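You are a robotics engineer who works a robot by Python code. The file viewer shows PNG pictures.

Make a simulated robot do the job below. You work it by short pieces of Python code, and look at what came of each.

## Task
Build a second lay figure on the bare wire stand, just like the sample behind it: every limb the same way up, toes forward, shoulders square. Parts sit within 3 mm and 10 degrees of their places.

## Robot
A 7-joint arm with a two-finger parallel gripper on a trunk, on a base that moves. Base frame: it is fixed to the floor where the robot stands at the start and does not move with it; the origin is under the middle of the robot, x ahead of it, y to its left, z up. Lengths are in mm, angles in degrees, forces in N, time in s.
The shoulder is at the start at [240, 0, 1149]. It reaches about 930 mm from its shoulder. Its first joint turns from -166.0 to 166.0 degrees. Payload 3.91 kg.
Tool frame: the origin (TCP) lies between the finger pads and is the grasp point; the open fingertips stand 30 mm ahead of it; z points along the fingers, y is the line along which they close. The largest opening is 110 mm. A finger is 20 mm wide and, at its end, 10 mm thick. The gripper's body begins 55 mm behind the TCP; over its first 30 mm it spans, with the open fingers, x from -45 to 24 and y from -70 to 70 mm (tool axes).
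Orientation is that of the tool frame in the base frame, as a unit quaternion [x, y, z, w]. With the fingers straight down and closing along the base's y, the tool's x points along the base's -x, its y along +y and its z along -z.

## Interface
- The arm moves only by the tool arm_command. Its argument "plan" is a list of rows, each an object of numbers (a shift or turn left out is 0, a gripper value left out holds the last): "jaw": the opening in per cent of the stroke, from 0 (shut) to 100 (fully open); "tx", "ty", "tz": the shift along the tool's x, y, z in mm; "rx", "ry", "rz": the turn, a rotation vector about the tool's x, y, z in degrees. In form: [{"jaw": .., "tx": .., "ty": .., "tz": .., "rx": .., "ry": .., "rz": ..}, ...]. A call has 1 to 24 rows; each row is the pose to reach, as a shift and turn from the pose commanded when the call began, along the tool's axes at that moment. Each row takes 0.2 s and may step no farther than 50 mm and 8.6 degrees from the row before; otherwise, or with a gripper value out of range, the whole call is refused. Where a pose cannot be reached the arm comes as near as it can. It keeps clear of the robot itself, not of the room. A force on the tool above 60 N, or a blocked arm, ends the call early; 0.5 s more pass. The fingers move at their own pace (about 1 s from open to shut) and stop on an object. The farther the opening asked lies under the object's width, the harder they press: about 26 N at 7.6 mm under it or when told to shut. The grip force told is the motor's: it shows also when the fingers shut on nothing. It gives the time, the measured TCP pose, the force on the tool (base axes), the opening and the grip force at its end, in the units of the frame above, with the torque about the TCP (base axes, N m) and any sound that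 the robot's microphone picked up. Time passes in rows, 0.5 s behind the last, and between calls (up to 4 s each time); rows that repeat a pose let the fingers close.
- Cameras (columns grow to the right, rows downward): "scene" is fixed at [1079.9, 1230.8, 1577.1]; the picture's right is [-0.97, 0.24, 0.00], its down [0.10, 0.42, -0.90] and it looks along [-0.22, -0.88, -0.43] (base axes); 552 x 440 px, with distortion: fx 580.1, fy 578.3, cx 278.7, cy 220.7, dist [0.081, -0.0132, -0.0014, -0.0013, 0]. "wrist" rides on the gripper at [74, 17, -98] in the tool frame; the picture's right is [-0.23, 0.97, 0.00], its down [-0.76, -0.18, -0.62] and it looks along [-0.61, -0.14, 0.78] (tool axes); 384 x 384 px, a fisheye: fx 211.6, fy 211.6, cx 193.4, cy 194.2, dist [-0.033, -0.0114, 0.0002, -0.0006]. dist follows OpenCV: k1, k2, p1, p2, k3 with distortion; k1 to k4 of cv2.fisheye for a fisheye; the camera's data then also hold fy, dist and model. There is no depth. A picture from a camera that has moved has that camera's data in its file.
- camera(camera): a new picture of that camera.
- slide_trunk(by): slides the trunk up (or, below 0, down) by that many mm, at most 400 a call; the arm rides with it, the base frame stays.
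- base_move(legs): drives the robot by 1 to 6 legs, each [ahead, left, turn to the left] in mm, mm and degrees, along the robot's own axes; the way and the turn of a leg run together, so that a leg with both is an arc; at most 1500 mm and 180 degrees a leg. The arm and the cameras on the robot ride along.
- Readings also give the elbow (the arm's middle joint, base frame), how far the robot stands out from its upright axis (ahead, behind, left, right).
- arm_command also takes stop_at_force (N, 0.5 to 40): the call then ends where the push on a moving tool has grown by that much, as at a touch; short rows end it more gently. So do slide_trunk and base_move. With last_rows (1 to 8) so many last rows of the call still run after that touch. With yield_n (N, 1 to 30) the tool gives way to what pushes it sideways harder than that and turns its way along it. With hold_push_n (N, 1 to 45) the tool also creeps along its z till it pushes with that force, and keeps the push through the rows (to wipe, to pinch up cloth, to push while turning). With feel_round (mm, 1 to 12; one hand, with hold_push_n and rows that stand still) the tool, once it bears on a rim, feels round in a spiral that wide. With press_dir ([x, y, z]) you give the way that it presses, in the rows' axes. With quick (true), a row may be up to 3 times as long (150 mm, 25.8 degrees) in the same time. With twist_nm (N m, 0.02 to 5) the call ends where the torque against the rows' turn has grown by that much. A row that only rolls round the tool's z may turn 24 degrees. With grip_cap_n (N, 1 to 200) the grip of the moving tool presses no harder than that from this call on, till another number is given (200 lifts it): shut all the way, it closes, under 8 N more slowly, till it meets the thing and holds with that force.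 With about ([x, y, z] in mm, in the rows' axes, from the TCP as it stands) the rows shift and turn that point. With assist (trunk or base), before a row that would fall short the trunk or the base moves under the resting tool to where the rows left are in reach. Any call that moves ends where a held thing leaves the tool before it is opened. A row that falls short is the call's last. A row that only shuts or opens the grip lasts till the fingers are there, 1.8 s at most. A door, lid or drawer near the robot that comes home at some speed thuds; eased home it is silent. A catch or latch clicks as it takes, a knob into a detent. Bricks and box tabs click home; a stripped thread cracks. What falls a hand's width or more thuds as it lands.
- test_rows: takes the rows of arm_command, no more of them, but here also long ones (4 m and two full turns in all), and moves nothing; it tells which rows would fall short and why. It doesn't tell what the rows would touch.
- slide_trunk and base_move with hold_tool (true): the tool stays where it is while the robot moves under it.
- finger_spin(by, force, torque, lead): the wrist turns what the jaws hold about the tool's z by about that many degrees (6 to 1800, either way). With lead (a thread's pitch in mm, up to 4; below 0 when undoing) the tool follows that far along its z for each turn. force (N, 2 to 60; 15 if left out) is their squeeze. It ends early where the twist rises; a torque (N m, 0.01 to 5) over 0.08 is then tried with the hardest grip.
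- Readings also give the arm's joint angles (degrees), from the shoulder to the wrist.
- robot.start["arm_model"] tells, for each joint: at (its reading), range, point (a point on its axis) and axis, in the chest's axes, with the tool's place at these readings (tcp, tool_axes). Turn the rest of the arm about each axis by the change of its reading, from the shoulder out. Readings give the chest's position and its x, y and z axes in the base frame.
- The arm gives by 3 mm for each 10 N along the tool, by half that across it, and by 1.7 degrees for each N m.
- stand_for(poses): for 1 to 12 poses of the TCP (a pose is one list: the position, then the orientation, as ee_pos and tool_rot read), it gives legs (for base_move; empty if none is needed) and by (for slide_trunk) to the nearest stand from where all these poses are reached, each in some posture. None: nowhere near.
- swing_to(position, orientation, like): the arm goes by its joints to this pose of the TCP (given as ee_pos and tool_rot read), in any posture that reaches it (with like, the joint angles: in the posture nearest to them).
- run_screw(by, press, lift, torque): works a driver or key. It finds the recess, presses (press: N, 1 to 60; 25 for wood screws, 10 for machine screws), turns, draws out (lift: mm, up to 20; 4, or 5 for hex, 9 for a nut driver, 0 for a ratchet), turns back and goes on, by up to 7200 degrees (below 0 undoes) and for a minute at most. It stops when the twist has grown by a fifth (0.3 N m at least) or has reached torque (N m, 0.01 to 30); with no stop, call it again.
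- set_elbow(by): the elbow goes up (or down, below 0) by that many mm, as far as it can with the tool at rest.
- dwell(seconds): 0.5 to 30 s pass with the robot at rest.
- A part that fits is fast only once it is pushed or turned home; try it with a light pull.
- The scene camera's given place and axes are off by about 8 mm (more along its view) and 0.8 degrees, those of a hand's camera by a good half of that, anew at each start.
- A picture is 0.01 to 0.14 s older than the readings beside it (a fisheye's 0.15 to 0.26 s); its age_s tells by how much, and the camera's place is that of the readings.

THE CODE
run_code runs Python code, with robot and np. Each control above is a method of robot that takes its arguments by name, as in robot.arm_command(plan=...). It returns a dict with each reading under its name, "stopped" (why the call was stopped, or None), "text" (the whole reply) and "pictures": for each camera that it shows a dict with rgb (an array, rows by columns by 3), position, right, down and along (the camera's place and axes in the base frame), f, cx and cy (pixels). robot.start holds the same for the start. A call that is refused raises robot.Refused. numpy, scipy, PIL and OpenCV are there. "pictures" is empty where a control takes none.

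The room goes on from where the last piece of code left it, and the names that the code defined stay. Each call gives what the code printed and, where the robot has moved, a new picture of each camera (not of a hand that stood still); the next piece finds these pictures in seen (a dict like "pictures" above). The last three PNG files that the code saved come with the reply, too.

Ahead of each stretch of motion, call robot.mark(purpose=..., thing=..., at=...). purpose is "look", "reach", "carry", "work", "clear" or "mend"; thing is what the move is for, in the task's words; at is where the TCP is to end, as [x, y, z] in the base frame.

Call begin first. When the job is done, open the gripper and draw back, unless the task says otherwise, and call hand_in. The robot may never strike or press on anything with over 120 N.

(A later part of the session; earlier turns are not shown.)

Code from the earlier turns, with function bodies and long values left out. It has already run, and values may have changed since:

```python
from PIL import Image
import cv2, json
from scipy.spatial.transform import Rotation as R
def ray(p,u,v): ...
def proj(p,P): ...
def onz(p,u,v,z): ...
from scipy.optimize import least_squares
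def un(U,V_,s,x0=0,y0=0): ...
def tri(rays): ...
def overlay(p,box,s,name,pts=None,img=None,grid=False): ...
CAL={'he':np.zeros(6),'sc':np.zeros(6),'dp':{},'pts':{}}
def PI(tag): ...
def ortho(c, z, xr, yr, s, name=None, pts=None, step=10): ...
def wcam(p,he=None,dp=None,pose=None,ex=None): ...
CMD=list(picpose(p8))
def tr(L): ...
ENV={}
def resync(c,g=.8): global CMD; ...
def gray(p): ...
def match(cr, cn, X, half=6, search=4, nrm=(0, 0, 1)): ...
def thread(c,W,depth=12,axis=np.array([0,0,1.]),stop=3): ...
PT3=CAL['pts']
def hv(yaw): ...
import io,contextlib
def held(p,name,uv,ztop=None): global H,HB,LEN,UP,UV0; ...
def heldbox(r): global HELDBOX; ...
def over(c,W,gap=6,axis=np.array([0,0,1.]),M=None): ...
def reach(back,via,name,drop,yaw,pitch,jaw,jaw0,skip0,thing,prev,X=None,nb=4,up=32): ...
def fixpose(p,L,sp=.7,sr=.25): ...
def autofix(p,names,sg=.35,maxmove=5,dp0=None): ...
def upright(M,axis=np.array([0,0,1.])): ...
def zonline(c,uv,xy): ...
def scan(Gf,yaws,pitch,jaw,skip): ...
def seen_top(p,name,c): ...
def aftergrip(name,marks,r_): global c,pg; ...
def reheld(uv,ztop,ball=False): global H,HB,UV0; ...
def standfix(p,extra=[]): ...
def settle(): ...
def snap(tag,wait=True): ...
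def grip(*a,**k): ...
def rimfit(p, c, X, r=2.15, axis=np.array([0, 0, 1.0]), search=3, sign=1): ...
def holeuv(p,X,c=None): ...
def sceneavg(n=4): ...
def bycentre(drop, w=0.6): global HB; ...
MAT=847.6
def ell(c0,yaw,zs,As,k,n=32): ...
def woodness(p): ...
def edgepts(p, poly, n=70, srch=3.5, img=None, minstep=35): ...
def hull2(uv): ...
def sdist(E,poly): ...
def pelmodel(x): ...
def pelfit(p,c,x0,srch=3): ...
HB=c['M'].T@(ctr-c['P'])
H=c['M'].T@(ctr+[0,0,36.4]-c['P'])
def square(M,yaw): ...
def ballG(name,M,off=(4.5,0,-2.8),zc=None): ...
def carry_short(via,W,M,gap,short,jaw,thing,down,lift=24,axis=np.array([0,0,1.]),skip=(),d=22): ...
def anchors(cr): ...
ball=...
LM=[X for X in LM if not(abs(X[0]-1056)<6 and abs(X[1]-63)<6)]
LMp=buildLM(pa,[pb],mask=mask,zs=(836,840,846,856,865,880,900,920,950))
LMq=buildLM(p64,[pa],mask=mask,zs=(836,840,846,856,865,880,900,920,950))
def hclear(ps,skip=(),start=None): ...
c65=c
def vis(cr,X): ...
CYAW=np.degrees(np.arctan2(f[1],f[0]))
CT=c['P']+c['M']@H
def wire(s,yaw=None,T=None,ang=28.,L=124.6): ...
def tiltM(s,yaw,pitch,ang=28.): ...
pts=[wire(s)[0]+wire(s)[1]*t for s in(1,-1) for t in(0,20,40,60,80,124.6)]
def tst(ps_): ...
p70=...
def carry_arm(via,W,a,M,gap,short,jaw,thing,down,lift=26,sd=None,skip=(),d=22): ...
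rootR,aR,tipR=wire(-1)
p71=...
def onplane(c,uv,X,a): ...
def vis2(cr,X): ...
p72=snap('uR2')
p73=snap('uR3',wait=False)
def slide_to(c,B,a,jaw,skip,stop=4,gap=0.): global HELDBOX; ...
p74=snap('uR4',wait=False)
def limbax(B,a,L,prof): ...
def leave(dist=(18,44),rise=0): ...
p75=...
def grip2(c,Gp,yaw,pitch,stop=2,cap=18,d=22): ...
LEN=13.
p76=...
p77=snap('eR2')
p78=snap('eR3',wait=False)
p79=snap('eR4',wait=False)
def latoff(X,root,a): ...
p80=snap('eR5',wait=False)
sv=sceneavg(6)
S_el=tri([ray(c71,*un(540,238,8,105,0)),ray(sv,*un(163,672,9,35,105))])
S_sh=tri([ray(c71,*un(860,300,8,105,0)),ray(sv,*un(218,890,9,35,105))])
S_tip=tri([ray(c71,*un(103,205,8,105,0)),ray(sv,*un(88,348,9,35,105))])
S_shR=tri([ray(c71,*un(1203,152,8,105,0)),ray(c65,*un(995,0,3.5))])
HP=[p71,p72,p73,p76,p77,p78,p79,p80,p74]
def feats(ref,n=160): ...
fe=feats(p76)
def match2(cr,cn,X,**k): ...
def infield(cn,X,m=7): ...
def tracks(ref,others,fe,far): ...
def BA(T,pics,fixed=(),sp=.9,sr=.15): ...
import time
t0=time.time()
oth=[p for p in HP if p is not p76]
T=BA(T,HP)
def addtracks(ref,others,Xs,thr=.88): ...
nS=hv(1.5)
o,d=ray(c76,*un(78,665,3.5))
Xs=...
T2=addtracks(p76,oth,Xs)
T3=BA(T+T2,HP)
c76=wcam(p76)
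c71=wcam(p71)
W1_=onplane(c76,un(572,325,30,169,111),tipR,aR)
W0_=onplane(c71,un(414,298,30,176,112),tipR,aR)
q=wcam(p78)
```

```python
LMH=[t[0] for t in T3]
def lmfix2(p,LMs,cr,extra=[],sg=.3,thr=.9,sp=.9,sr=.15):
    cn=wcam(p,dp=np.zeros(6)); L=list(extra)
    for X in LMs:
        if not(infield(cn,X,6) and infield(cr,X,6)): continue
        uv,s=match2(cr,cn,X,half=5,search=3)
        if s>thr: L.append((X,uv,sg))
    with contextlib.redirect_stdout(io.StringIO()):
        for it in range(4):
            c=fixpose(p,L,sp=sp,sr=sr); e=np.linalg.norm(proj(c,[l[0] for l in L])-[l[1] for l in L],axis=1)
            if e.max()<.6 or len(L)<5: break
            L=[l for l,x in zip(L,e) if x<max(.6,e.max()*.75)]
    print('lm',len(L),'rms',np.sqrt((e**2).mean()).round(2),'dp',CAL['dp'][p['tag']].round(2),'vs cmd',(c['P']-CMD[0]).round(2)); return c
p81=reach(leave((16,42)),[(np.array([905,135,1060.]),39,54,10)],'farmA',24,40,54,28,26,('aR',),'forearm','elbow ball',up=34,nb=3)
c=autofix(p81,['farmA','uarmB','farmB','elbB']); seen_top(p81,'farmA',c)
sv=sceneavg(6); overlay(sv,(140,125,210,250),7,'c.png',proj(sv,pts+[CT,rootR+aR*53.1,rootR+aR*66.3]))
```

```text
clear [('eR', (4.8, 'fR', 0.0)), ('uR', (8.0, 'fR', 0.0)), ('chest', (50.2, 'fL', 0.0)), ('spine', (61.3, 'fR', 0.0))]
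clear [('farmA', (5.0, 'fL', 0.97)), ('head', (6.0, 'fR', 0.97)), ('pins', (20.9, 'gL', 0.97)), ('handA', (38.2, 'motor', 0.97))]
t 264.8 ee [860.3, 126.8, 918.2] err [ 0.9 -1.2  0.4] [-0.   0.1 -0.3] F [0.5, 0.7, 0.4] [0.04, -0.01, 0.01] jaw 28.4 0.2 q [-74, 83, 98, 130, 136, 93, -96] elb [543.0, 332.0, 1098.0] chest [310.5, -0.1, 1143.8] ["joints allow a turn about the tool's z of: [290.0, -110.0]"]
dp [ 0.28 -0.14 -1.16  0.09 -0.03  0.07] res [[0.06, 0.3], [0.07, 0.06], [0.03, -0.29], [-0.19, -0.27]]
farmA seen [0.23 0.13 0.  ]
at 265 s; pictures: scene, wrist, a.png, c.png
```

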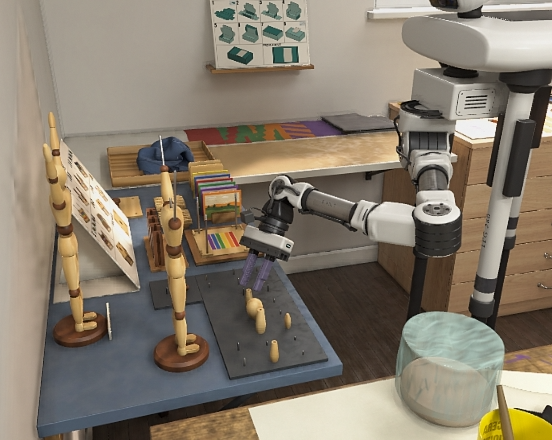

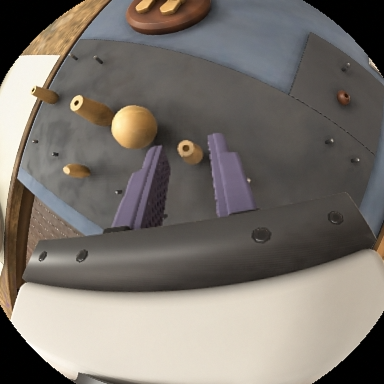

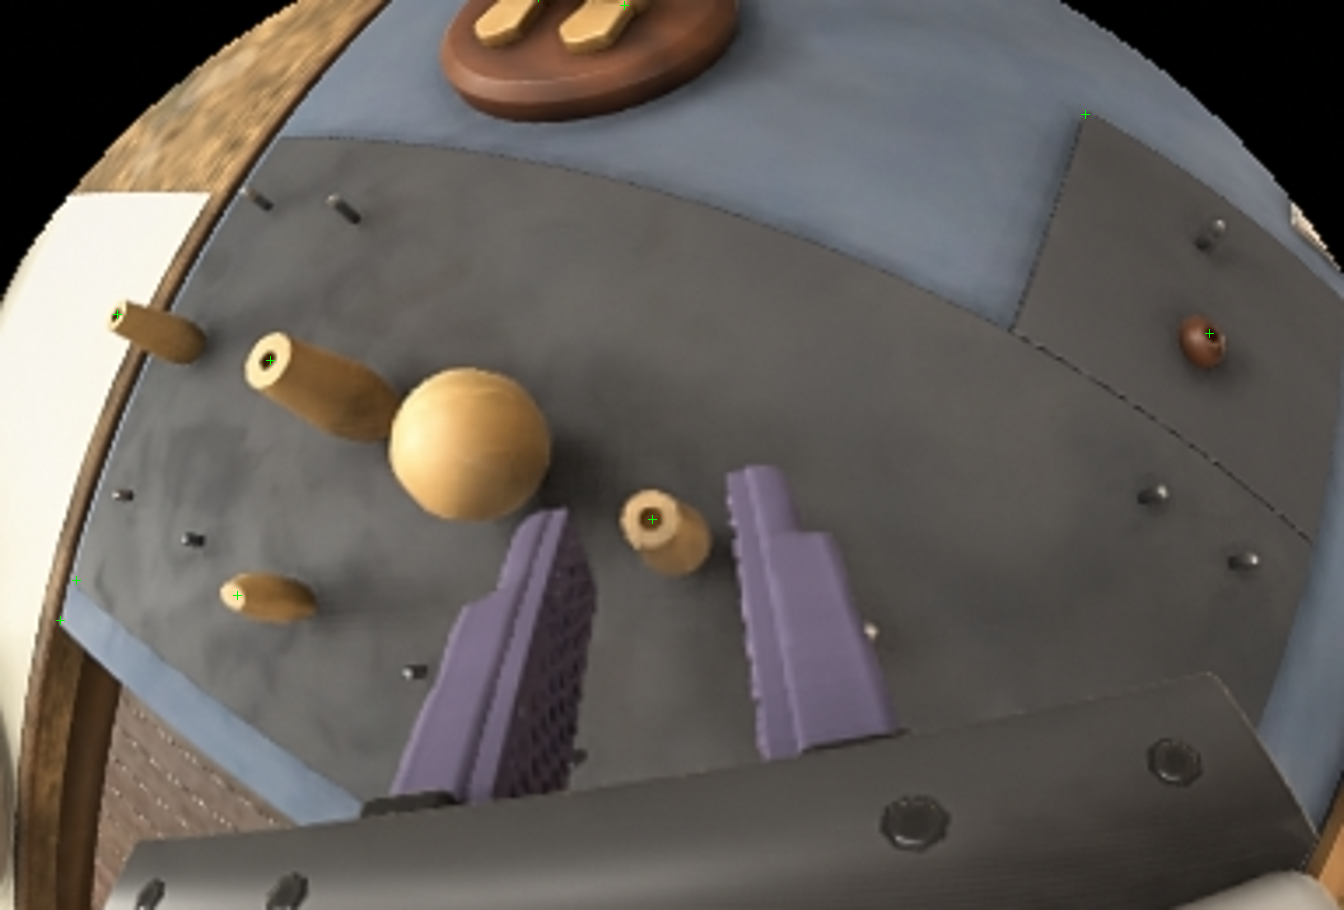

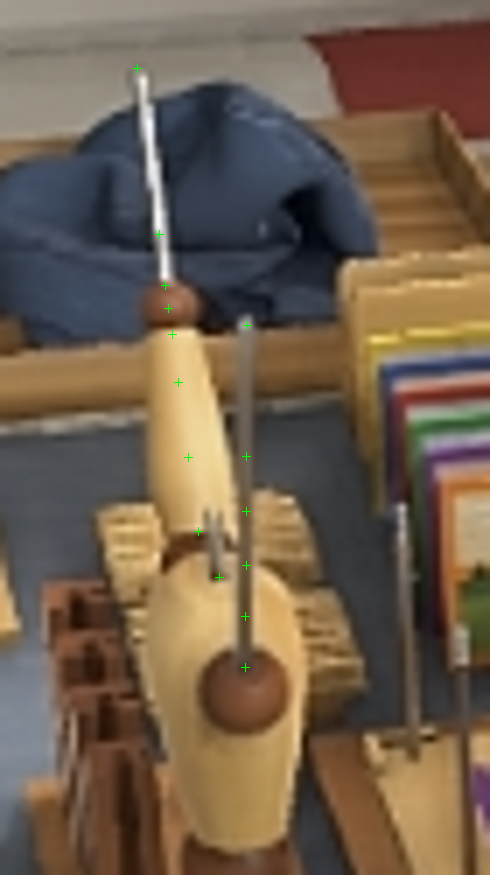

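```python
r=grip(c,PT3['farmA']+[0,0,-24],40,54)
aftergrip('farmA',['uarmB','farmB','elbB'],9); bycentre(28)
```

```text
t 267.8 ee [866.9, 133.5, 884.2] err [ 2.  -0.8 -0.5] [ 0.1  0.1 -0.2] F [0.3, 0.1, 0.2] [-0.01, 0.01, -0.03] jaw 16.3 15.1 q [-74, 81, 102, 128, 140, 90, -97] elb [543.0, 330.0, 1082.0] chest [310.5, -0.2, 1143.8] ['mean force: [-0.04, 0.25, 0.01]', "joints allow a turn about the tool's z of: [300.0, -100.0]"]
dp [-0.52 -0.36 -0.96  0.05 -0.01  0.14] res [[0.14, 0.17], [-0.13, -0.12], [-0.03, -0.05]]
top moved [ 0.4  -0.61  0.  ]
top [13.56 -0.24  2.27] bottom [-11.34  -0.67  36.57] len 42.4
resync [ 1.99 -1.42 -0.86] [ 0.14  0.04 -0.05]
lowest corner [873.5 138.6 854.8]
lower end y: pin -0.67 pads -0.56
at 268 s; pictures: scene, wrist, a.png
```

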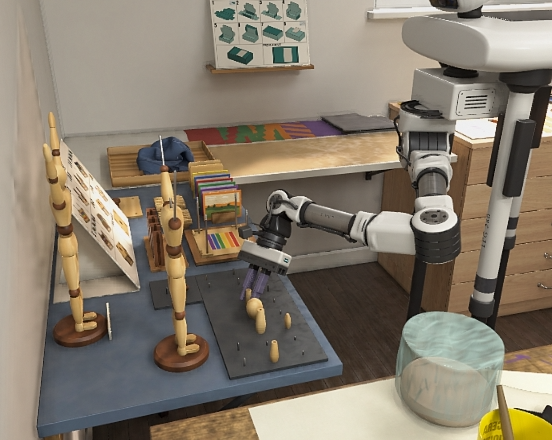

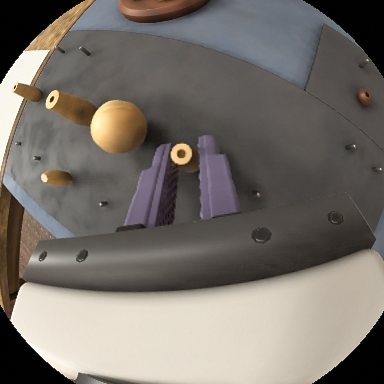

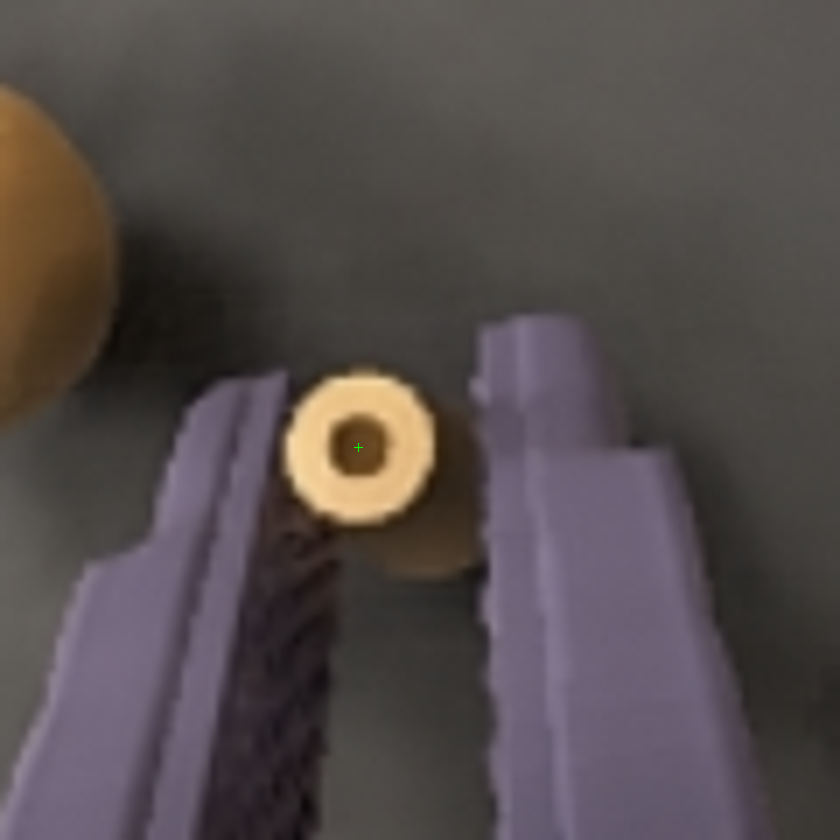

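```python
W_R=tipR+np.array([.95,-.35,-.2]); M=upright(tiltM(-1,3,54),aR)
if carry_arm([((895,135,1030),.3),((975,138,1235),.85)],W_R,aR,M,8,30,16,'forearm',65,lift=26):
    p82=snap('fR1'); c=lmfix2(p82,LMH,c76); c82=c
    u,v=proj(c,W_R)[0]; bx=(int(u)-16,int(v)-10,int(u)+16,int(v)+22); print(bx); overlay(p82,bx,30,'a.png',proj(c,[W_R,W_R-aR*4,W_R-aR*10,W_R-aR*30]))
    print(rimfit(p82,c,c['P']+c['M']@H,axis=aR,search=3),UV0)
    sv=sceneavg(8); pp=proj(sv,[W_R,W_R-aR*30,c['P']+c['M']@HB,c['P']+c['M']@H]); overlay(sv,(145,95,195,160),14,'c.png',pp)
```

```text
13 rows [35.6 46.  41.7]
clear [('head', (8.6, 'fR', 0.05)), ('aR', (20.5, 'held0', 0.97)), ('pins', (27.2, 'gL', 0.0)), ('handA', (41.5, 'motor', 0.0))]
t 270.9 ee [1001.1, 147.2, 1306.0] err [-2.2  2.8 -0.3] [-0.5 -0.1 -0. ] F [0.1, -0.4, 0.7] [0.0, 0.0, -0.02] jaw 16.3 15.1 q [-57, 114, 67, 87, 107, 96, -23] elb [614.0, 253.0, 1307.0] chest [310.5, -0.2, 1143.6] ["joints allow a turn about the tool's z of: [190.0, -160.0]"]
lm 37 rms 0.22 dp [ 0.17  0.24 -0.84  0.04 -0.02 -0.05] vs cmd [-1.96  2.6  -0.43]
(171, 111, 203, 143)
(np.float64(180.7405119489537), np.float64(153.26192294225012)) [180.74051195 153.51192294]
at 271 s; pictures: scene, wrist, a.png, c.png
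```

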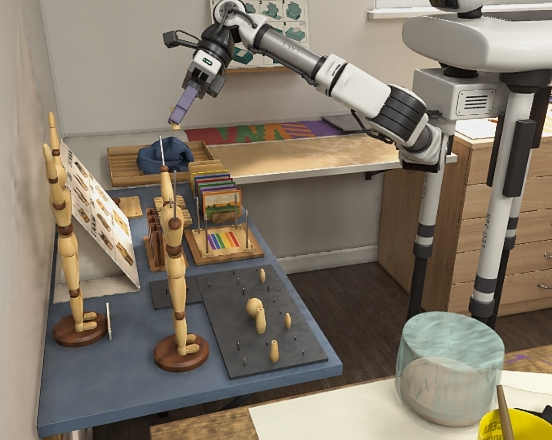

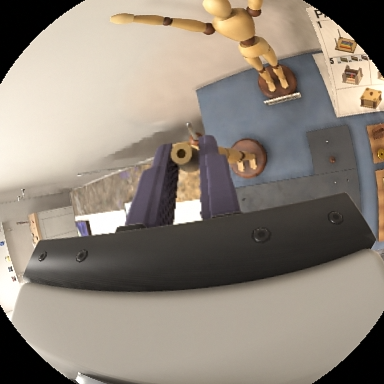

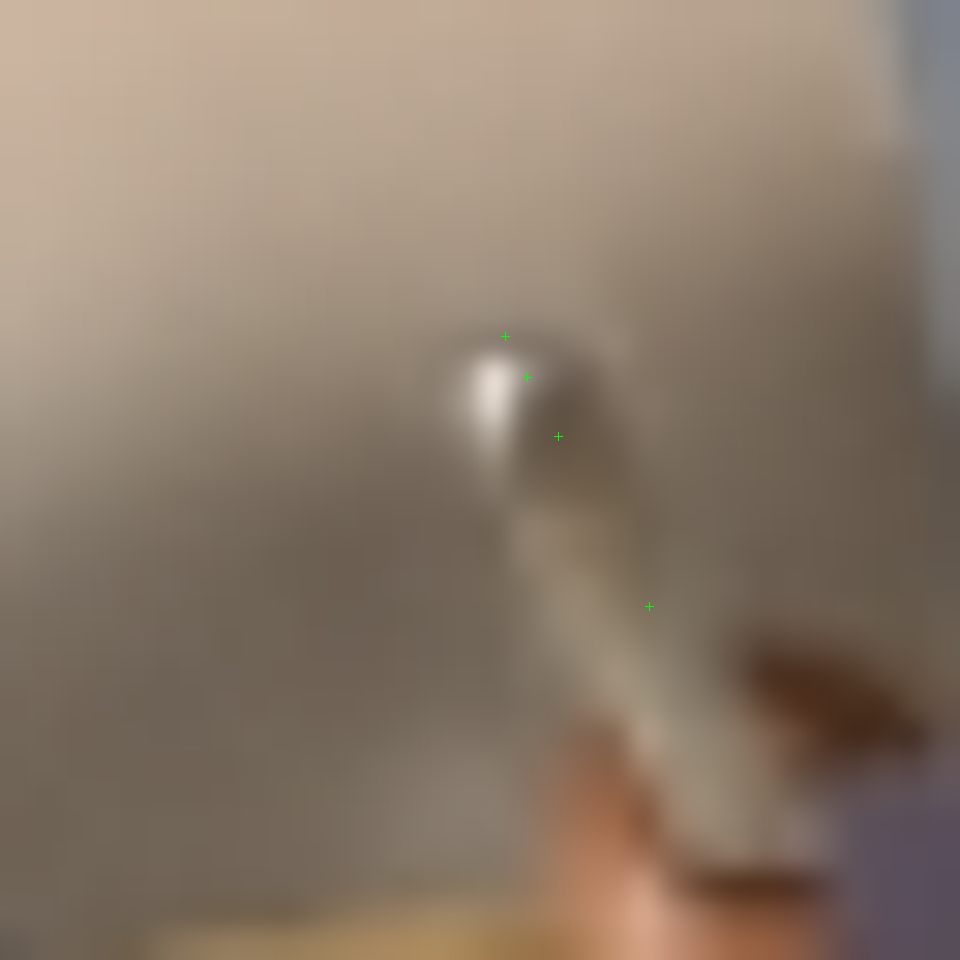

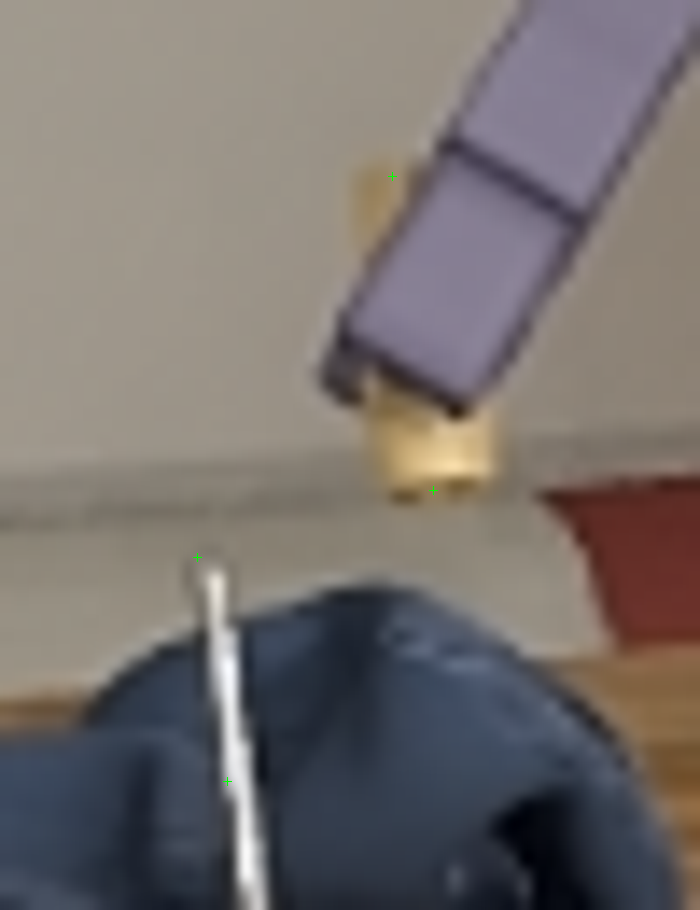

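```python
W=onplane(c,un(513,365,30,171,111),W_R,aR); print((W-W_R).round(2))
r=over(c,W,gap=6,axis=aR,M=M)
p83=snap('fR2'); c=lmfix2(p83,LMH,c82); bot=c['P']+c['M']@HB; print('bottom-tip',latoff(bot,W,aR).round(2),((bot-W)@aR).round(2),'tilt',np.degrees(np.cross(aR,c['M']@(H-HB)/LEN)).round(2))
sv=sceneavg(10); pp=proj(sv,[W,W-aR*30,bot,c['P']+c['M']@H]); overlay(sv,(143,113,177,155),22,'c.png',pp)
```

```text
[-0.81 -0.09 -0.02]
lm 34 rms 0.29 dp [-0.16  0.6  -0.77  0.04  0.02  0.06] vs cmd [-1.99  2.94 -0.82]
bottom-tip [0.07 0.15 0.08] 5.53 tilt [ 0.02 -0.12 -0.07]
at 273 s; pictures: scene, wrist, c.png
```

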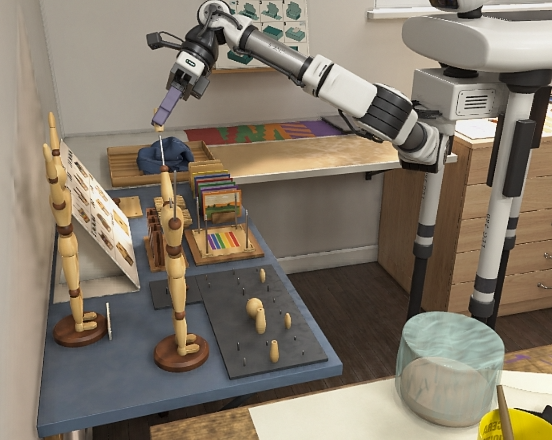

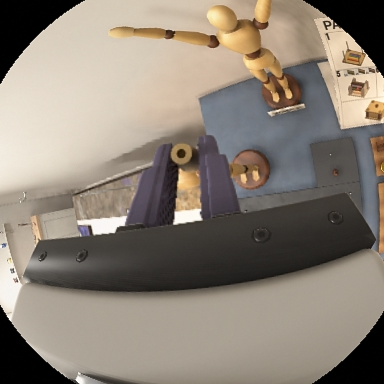

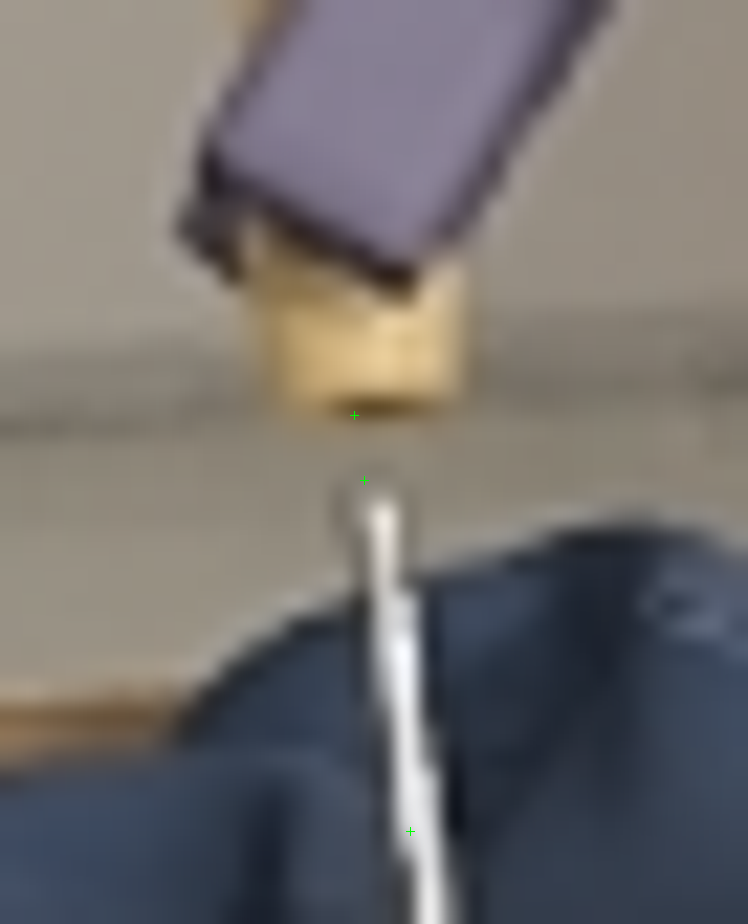

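```python
r=thread(c,W+[.15,0,0],depth=12,axis=aR,stop=3.5)
p84=snap('fR3',wait=False); c83=wcam(p83); c=lmfix2(p84,LMH,c83); bot=c['P']+c['M']@HB; print('bottom-tip',latoff(bot,W,aR).round(2),((bot-W)@aR).round(2),rimfit(p84,c,c['P']+c['M']@H,axis=aR,search=3),UV0)
sv=sceneavg(6); pp=proj(sv,[W,W-aR*30,bot,c['P']+c['M']@H]); overlay(sv,(140,105,190,180),10,'c.png',pp)
```

```text
lateral [ 0.08 -0.14 -0.08] gap 5.5
t 274.5 ee [1032.8, 154.7, 1290.4] err [-1.1  2.2  1. ] [-0.4 -0.3 -0. ] F [-0.1, 0.8, 1.0] [0.03, 0.02, 0.07] jaw 16.3 14.9 q [-54, 114, 71, 82, 109, 93, -22] elb [633.0, 242.0, 1298.0] chest [310.5, -0.2, 1143.5] ["joints allow a turn about the tool's z of: [190.0, -160.0]"]
lm 37 rms 0.26 dp [-0.67 -0.39  0.86  0.02 -0.04  0.03] vs cmd [-1.76  1.14  1.82]
bottom-tip [ 0.35 -0.33 -0.19] -8.8 (np.float64(180.74051194895364), np.float64(153.26192294224984)) [180.74051195 153.51192294]
at 275 s; pictures: scene, wrist, c.png
```

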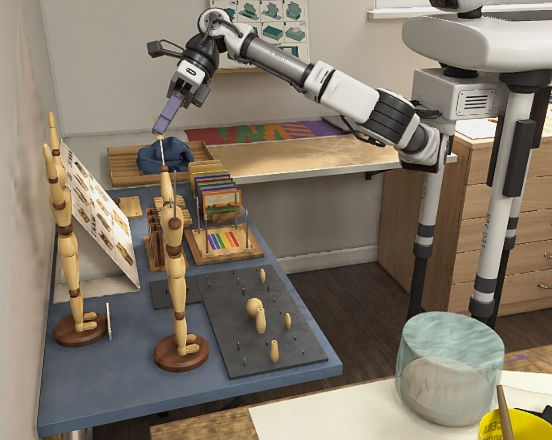

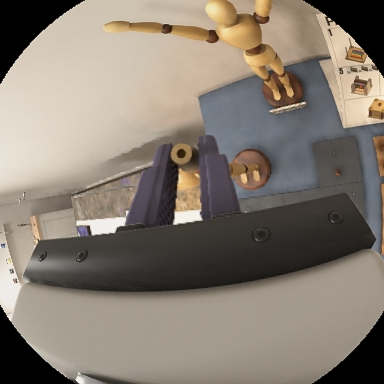

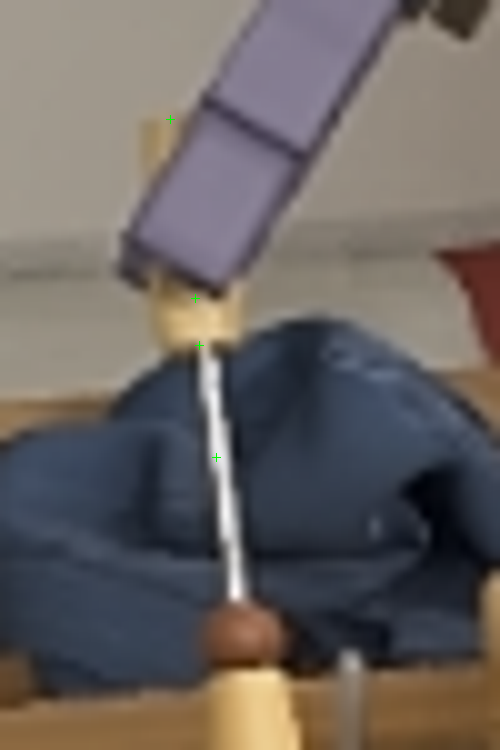

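```python
lo=latoff(W,rootR,aR)
r=slide_to(c,rootR+aR*67.8+.8*lo,aR,16,('aR',),gap=.6,stop=3.5)
p85=snap('fR4',wait=False); c=lmfix2(p85,LMH,c83); bot=c['P']+c['M']@HB; print('bottom-root',latoff(bot,rootR,aR).round(2),((bot-rootR)@aR).round(2))
sv=sceneavg(6); overlay(sv,(140,120,200,200),8,'c.png')
c75=wcam(p75); c81=wcam(p81)
im=[ortho(c75,865,(800,845),(15,60),12),ortho(c75,865,(787,832),(215,260),12),ortho(c81,865,(787,832),(215,260),12)]
Wd=Image.new('RGB',(sum(i.width for i in im),im[0].height)); x=0
for i in im: Wd.paste(i,(x,0)); x+=i.width
Wd.save('a.png')
for nm in('handA','handB'):
    X=ENV[nm]; print(nm,X.min(0).round(1),X.max(0).round(1))
```

```text
clear [('eR', (7.3, 'fR', 0.93)), ('uR', (20.7, 'fR', 0.93)), ('chest', (66.5, 'fR', 0.93)), ('spine', (80.4, 'fR', 0.93))]
t 277.0 ee [1031.0, 176.3, 1248.3] err [-1.2  1.2  0.5] [-0.4 -0.4 -0.1] F [-0.4, 0.0, 0.3] [0.0, 0.0, 0.0] jaw 16.3 14.9 q [-58, 110, 72, 87, 111, 90, -23] elb [619.0, 265.0, 1276.0] chest [310.5, -0.2, 1143.5] ["joints allow a turn about the tool's z of: [190.0, -170.0]"]
lm 25 rms 0.36 dp [-0.67 -0.31  0.77  0.05 -0.11  0.06] vs cmd [-1.88  0.99  1.34]
bottom-root [ 0.07 -0.6  -0.32] 68.07
handA [814.9  28.8 846. ] [831.9  45.8 878. ]
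handB [801.1 229.2 846. ] [818.1 246.2 878. ]
at 277 s; pictures: scene, wrist, c.png, a.png
```

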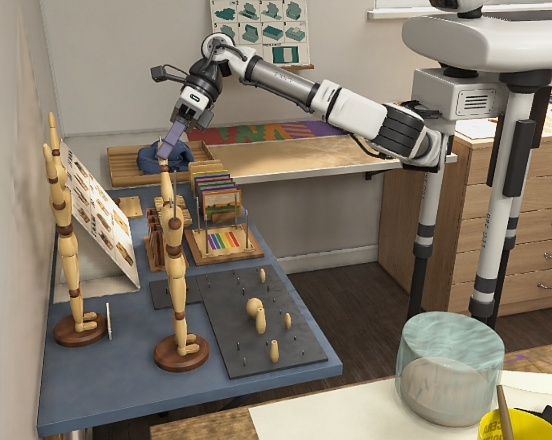

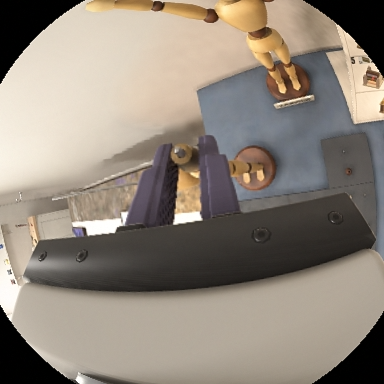

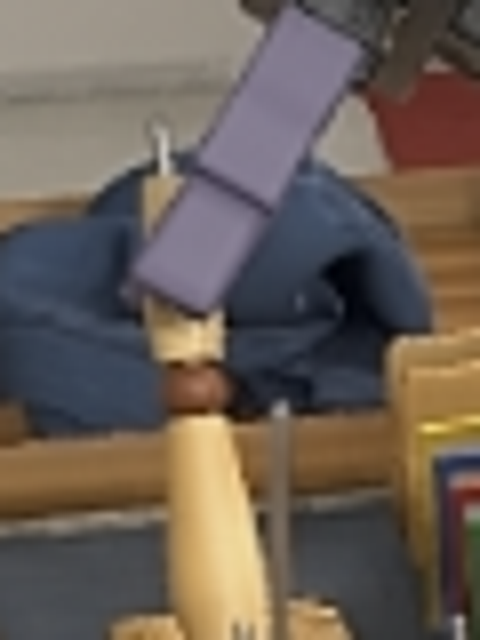

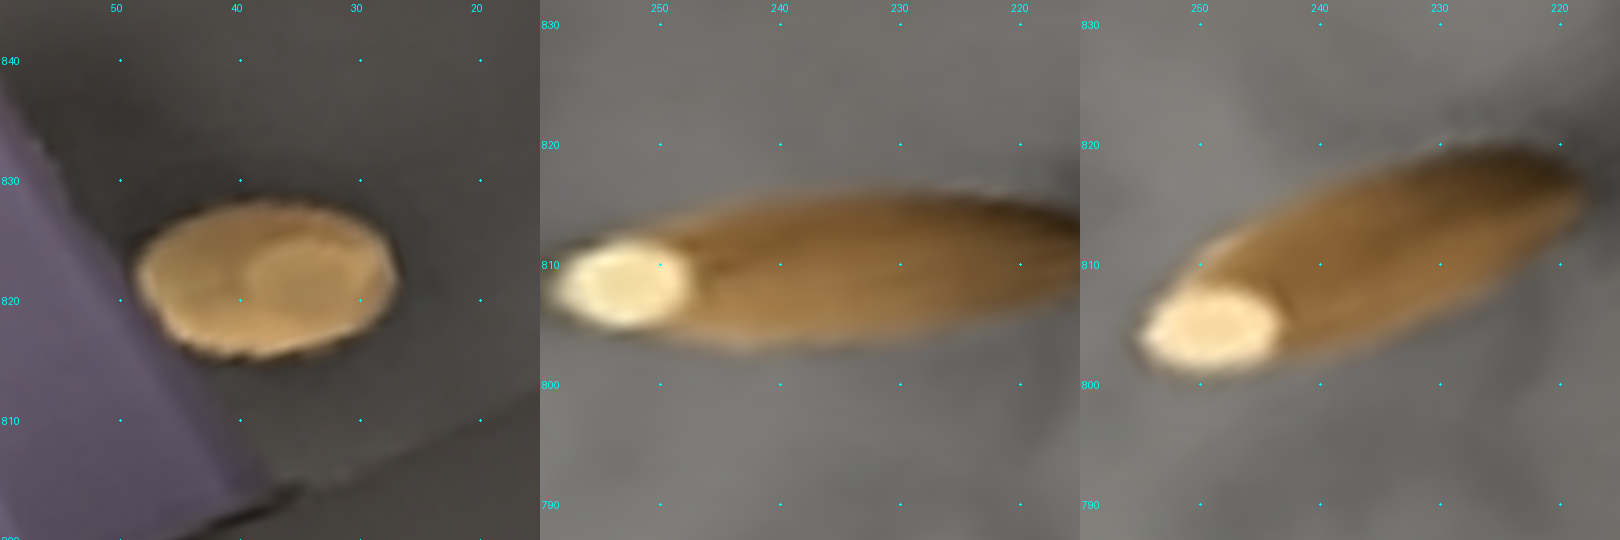

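```python
ENV['fR']=limbax(rootR+aR*67.8,aR,43,[7,9,9,8.3,7,5.4])
HZ=np.array([0,3,8,14,20,26,30.]); HA=np.array([6.8,8.2,9.8,10.3,9.5,7.2,4.6])
for nm in('handA','handB'): ENV[nm]=ell(PT3[nm],3.5,MAT+HZ,HA,.63)
p86=reach(leave((16,42)),[(np.array([880,85,1050.]),10,53,8)],'handA',14,3.5,54,32,28,('aR',),'hand','forearm',up=30,nb=3)
c=autofix(p86,['uarmB','farmB','elbB']); c=lmfix2(p86,LMq+LMp+LM,wcam(p70),extra=[(PT3[k],holeuv(p86,PT3[k],c),.3) for k in('uarmB','elbB')],sg=.5)
ortho(c,877.1,(805,840),(20,55),24,'b.png',step=5)
```

```text
clear [('fR', (2.3, 'fR', 0.11)), ('eR', (12.0, 'fR', 0.0)), ('uR', (21.8, 'fR', 0.0)), ('chest', (67.5, 'fR', 0.0))]
clear [('handA', (5.7, 'fR', 0.97)), ('pins', (19.4, 'fL', 0.97)), ('fR', (65.7, 'fR', 0.0)), ('eR', (66.6, 'fR', 0.0))]
t 280.8 ee [799.1, 35.7, 913.0] err [-2.3 -0.2  2.1] [-0.4 -0.  -0.1] F [0.3, 0.3, 1.1] [0.04, 0.05, -0.01] jaw 32.0 0.0 q [-82, 75, 100, 146, 140, 82, -68] elb [493.0, 340.0, 1050.0] chest [309.9, 0.3, 1144.9] ["joints allow a turn about the tool's z of: [280.0, -150.0]"]
skip farmB
dp [ 0.02 -0.21  0.08 -0.05 -0.05  0.01] res [[0.04, 0.03], [0.0, -0.06]]
lm 5 rms 0.2 dp [ 0.4  -0.24 -0.11 -0.03 -0.04  0.08] vs cmd [ 0.03 -1.04  1.36]
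at 281 s; pictures: scene, wrist, a.png, b.png
```

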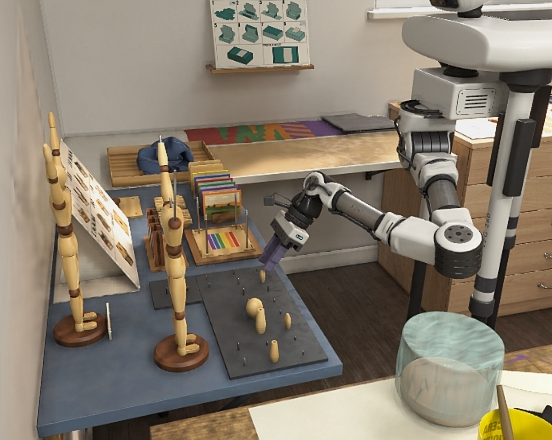

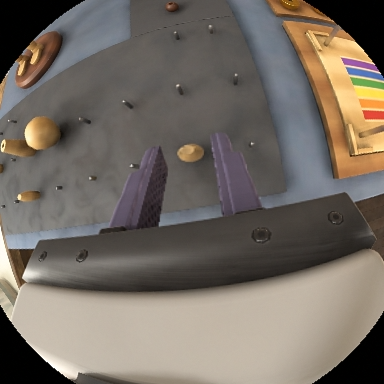

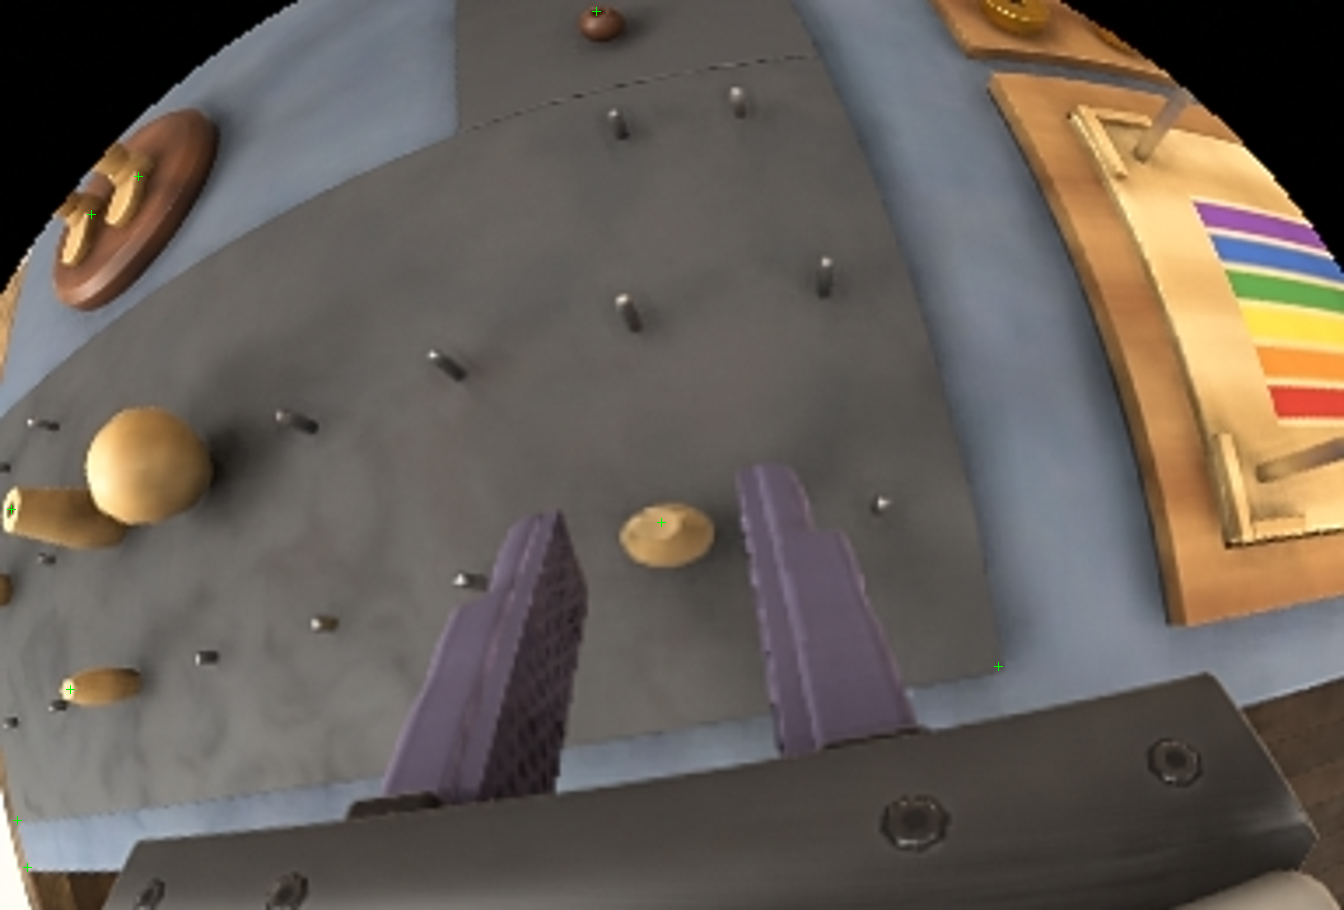

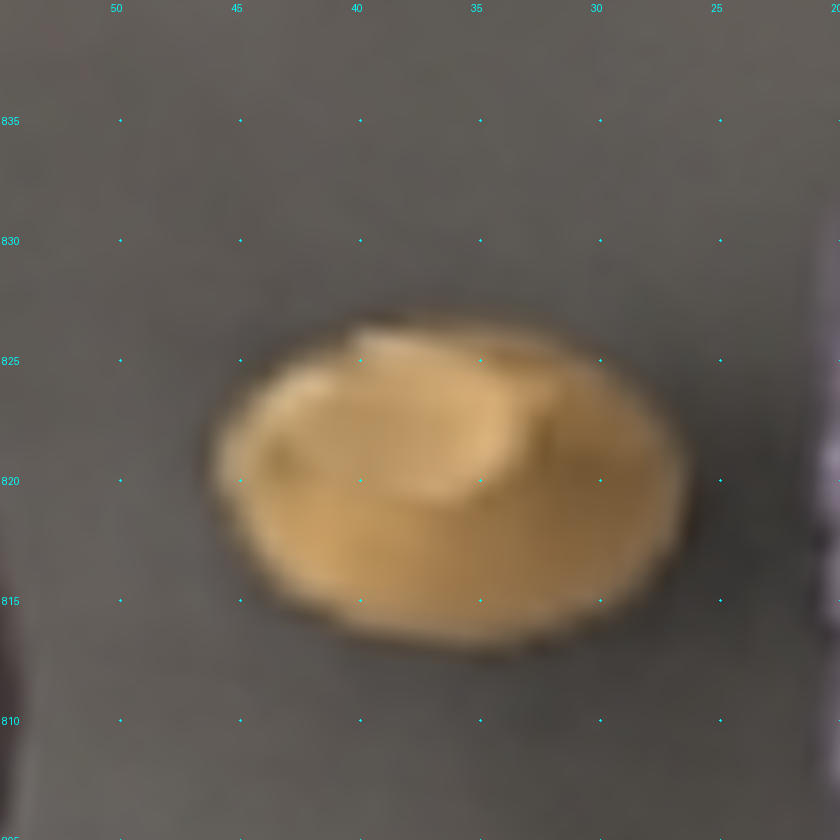

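```python
from scipy.interpolate import PchipInterpolator as PC
def handpts(x,y,yaw,pr,k,ztop=30.,z0=None):
    z0=MAT-.5 if z0 is None else z0
    zs=np.linspace(0,ztop,16); A=PC(np.array([0,.25,.5,.75,1])*ztop,pr)(zs); return ell(np.array([x,y]),yaw,z0+zs,A,k,n=40)
def silfit(views,model,x0,prior,sig,its=3):
    x=np.array(x0,float)
    for it in range(its):
        Es=[edgepts(p,hull2(proj(cq,model(x))),n=60,srch=3.5 if it==0 else 2.5) for p,cq in views]
        f=lambda z: np.concatenate([sdist(E,hull2(proj(cq,model(z))))/.3 for E,(p,cq) in zip(Es,views) if len(E)]+[(z-prior)/sig])
        r_=least_squares(f,x,loss='soft_l1',diff_step=None,x_scale=sig); x=r_.x
    print(x.round(2),[len(E) for E in Es],'rms',(np.sqrt((r_.fun[:-len(x)]**2).mean())*.3).round(2)); return x,Es
pge=PI('gelbA'); VA=[(p86,c),(p75,wcam(p75)),(pge,wcam(pge))]
x0=np.array([822.3,37.1,3.5,6.5,9.6,10.3,8.8,4.8,.64,30.]); mod=lambda z: handpts(z[0],z[1],z[2],z[3:8],z[8],z[9])
xa,Es=silfit(VA,mod,x0,x0,np.array([3,3,20,1,1,1,1,1,.1,1.]))
VB=[(p86,c),(p75,wcam(p75)),(p81,wcam(p81)),(PI('gfarmA'),wcam(PI('gfarmA')))]
x1=x0.copy(); x1[:2]=[809.6,237.7]; x1[3:]=xa[3:]
xb,Eb=silfit(VB,mod,x1,x1,np.array([3,3,20,1,1,1,1,1,.1,1.]))
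overlay(p86,(170,135,212,170),20,'a.png',np.vstack([Es[0]]))
u,v=proj(VA[2][1],PT3['handA'])[0]; overlay(pge,(250,180,300,215),20,'b.png',hull2(proj(VA[2][1],mod(xa))))
```

```text
[8.2175e+02 3.7830e+01 2.4900e+00 6.5400e+00 9.5300e+00 1.0290e+01
 9.5100e+00 3.3300e+00 6.2000e-01 2.9450e+01] [59, 60, 44] rms 0.35
[ 8.0934e+02  2.3833e+02 -4.1700e+00  6.3600e+00  8.3800e+00  1.0030e+01
  8.5800e+00  4.2000e+00  5.9000e-01  3.1250e+01] [38, 32, 30, 22] rms 0.45
at 281 s; pictures: a.png, b.png
```

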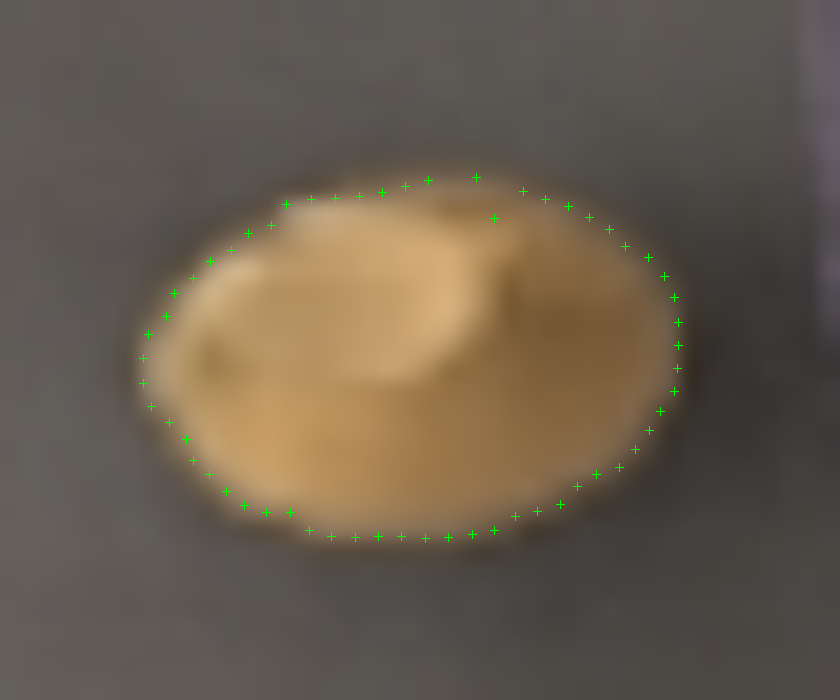

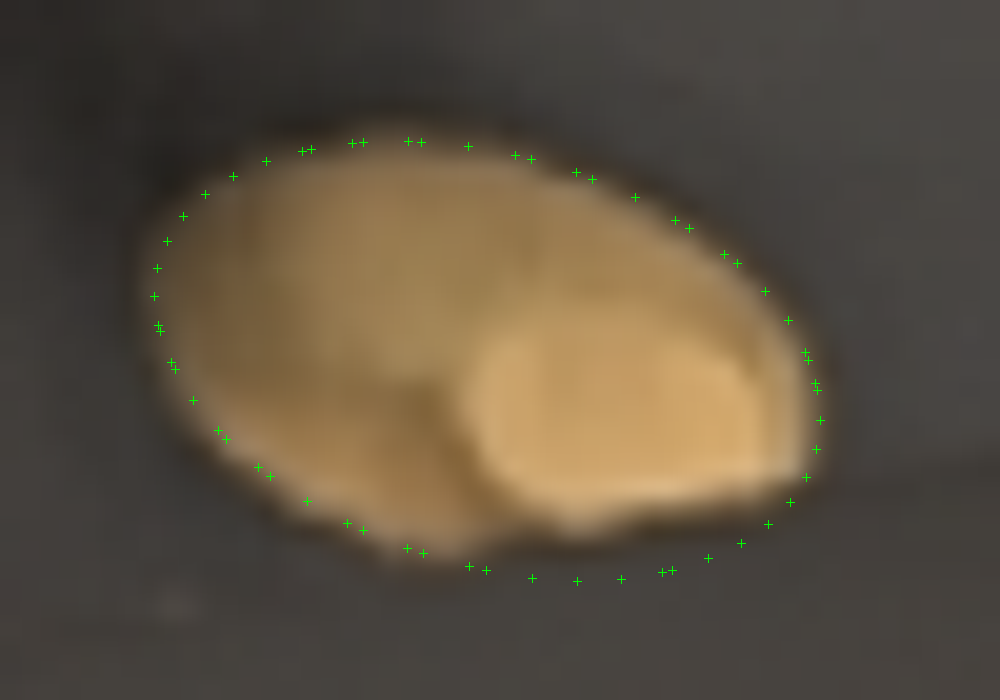

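```python
PT3['handA']=np.array([821.8,37.8,877.1]); c86=c
mask=np.zeros((384,384),np.uint8); cv2.circle(mask,(193,194),200,255,-1); mask[190:]=0; mask[128:,105:265]=0
PINS=[onz(c86,*un(U,V_,3.5),z) for U,V_,z in[(628,312,856),(447,365,856),(825,277,856),(617,123,854),(738,102,854),(297,422,856),(880,503,854),(466,580,853),(323,623,853)]]
r=grip(c,np.r_[PT3['handA'][:2],MAT+15],3,54)
pg=snap('ghandA'); c=lmfix2(pg,PINS+LMq+LMp+[PT3['uarmB'],PT3['matFR']],c86,sg=.45,thr=.88)
overlay(pg,(160,135,220,185),16,'a.png',hull2(proj(c,mod(xa))))
```

```text
t 283.2 ee [806.6, 38.5, 880.1] err [-2.3  0.8  1.1] [0. 0. 0.] F [0.6, 0.3, -0.4] [-0.04, 0.01, 0.04] jaw 19.3 16.7 q [-82, 73, 106, 143, 146, 79, -67] elb [491.0, 334.0, 1035.0] chest [309.9, 0.3, 1144.9] ['mean force: [-0.02, -0.02, 0.3]', "joints allow a turn about the tool's z of: [290.0, -150.0]"]
lm 7 rms 0.38 dp [ 0.18 -0.26 -1.62 -0.02  0.02  0.03] vs cmd [-0.7  -0.73  0.42]
at 283 s; pictures: scene, wrist, a.png
```

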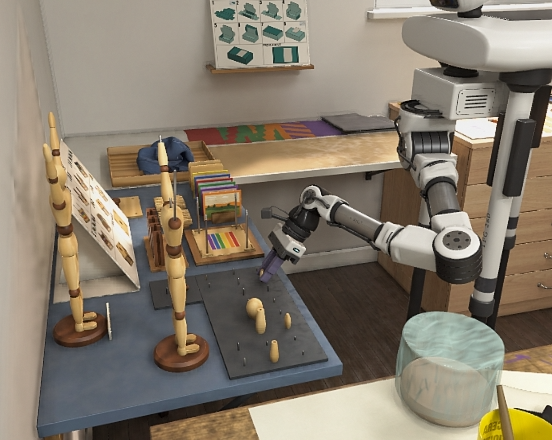

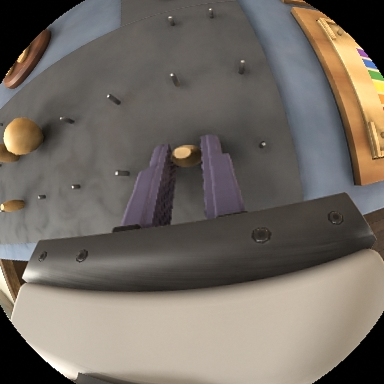

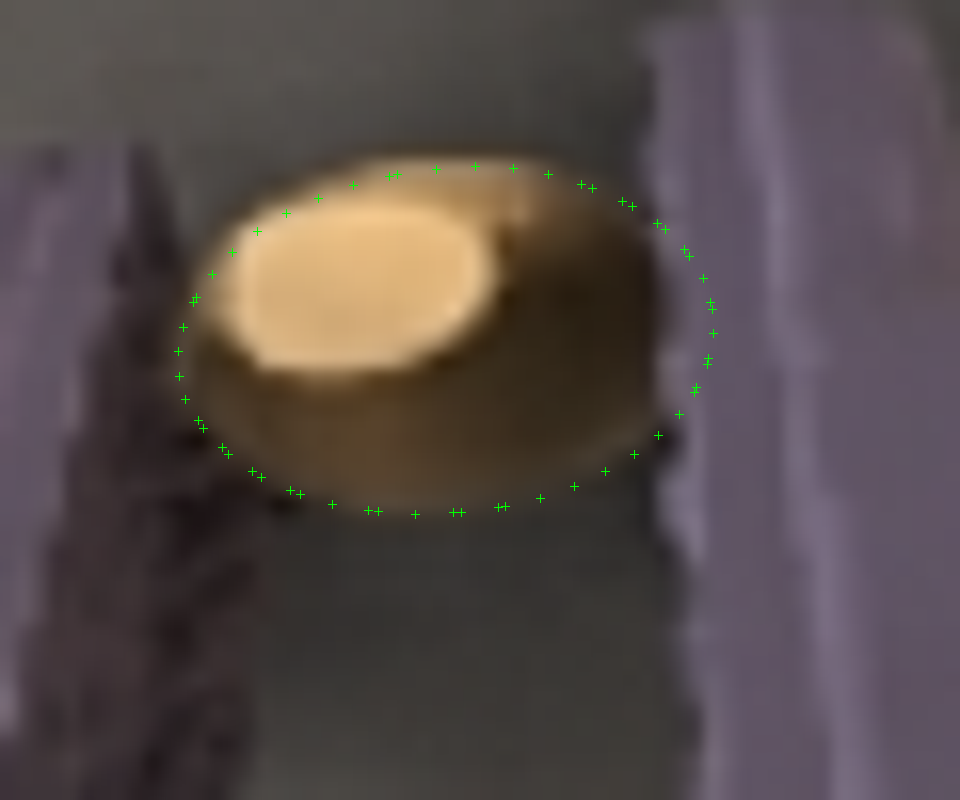

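```python
uv=un(364,285,16,160,135); print('top moved',(onz(c,*uv,877.1)-PT3['handA']).round(2))
held(pg,'handA',uv); bycentre(15); heldbox(8); FW=c['M'].T@hv(2.8); ENV.pop('handA'); PT3.pop('handA'); resync(c)
def squareax(M,a,f):
    M=upright(M,a); g=M@FW; g-=a*(g@a); f=f-a*(f@a); th=np.arctan2(np.cross(g,f)@a,g@f); return R.from_rotvec(a*th).as_matrix()@M
W_R=W.copy(); M=squareax(tiltM(-1,3,54),aR,hv(CYAW))
if carry_arm([((850,52,1030),.25),((965,120,1235),.85)],W_R,aR,M,8,30,19,'hand',22,lift=26):
    p87=snap('hR1'); c=lmfix2(p87,LMH,c82); c87=c
    u,v=proj(c,W_R)[0]; bx=(int(u)-16,int(v)-10,int(u)+16,int(v)+22); print(bx); overlay(p87,bx,30,'a.png',proj(c,[W_R,W_R-aR*4,W_R-aR*13.5]))
    overlay(p87,(160,135,220,185),12,'b.png',[UV0])
    sv=sceneavg(8); pp=proj(sv,[W_R,W_R-aR*13.5,c['P']+c['M']@HB,c['P']+c['M']@H]); overlay(sv,(145,100,195,160),14,'c.png',pp)
```

```text
top moved [0.52 0.63 0.  ]
top [10.09 -0.69 10.27] bottom [-7.6  -0.14 33.88] len 29.5
lower end y: pin -0.14 pads -0.22
resync [-0.7  -0.73  0.42] [-0.07 -0.07  0.07]
14 rows [36.5 44.3 42.7]
clear [('aR', (22.0, 'held0', 0.98)), ('pins', (26.7, 'fL', 0.0)), ('fR', (29.6, 'held0', 0.98)), ('eR', (68.2, 'held0', 0.95))]
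t 286.5 ee [999.8, 148.5, 1303.6] err [-0.7  2.7  1.6] [-0.5 -0.2 -0. ] F [0.3, 0.5, 0.9] [-0.05, -0.04, -0.02] jaw 19.3 17.0 q [-58, 114, 67, 89, 109, 96, -24] elb [612.0, 257.0, 1303.0] chest [309.8, 0.3, 1144.9] ["joints allow a turn about the tool's z of: [190.0, -160.0]"]
lm 36 rms 0.25 dp [-0.16  0.37 -0.6   0.04 -0.02 -0.01] vs cmd [-0.83  2.78  0.13]
(172, 109, 204, 141)
at 287 s; pictures: scene, wrist, a.png, b.png, c.png
```

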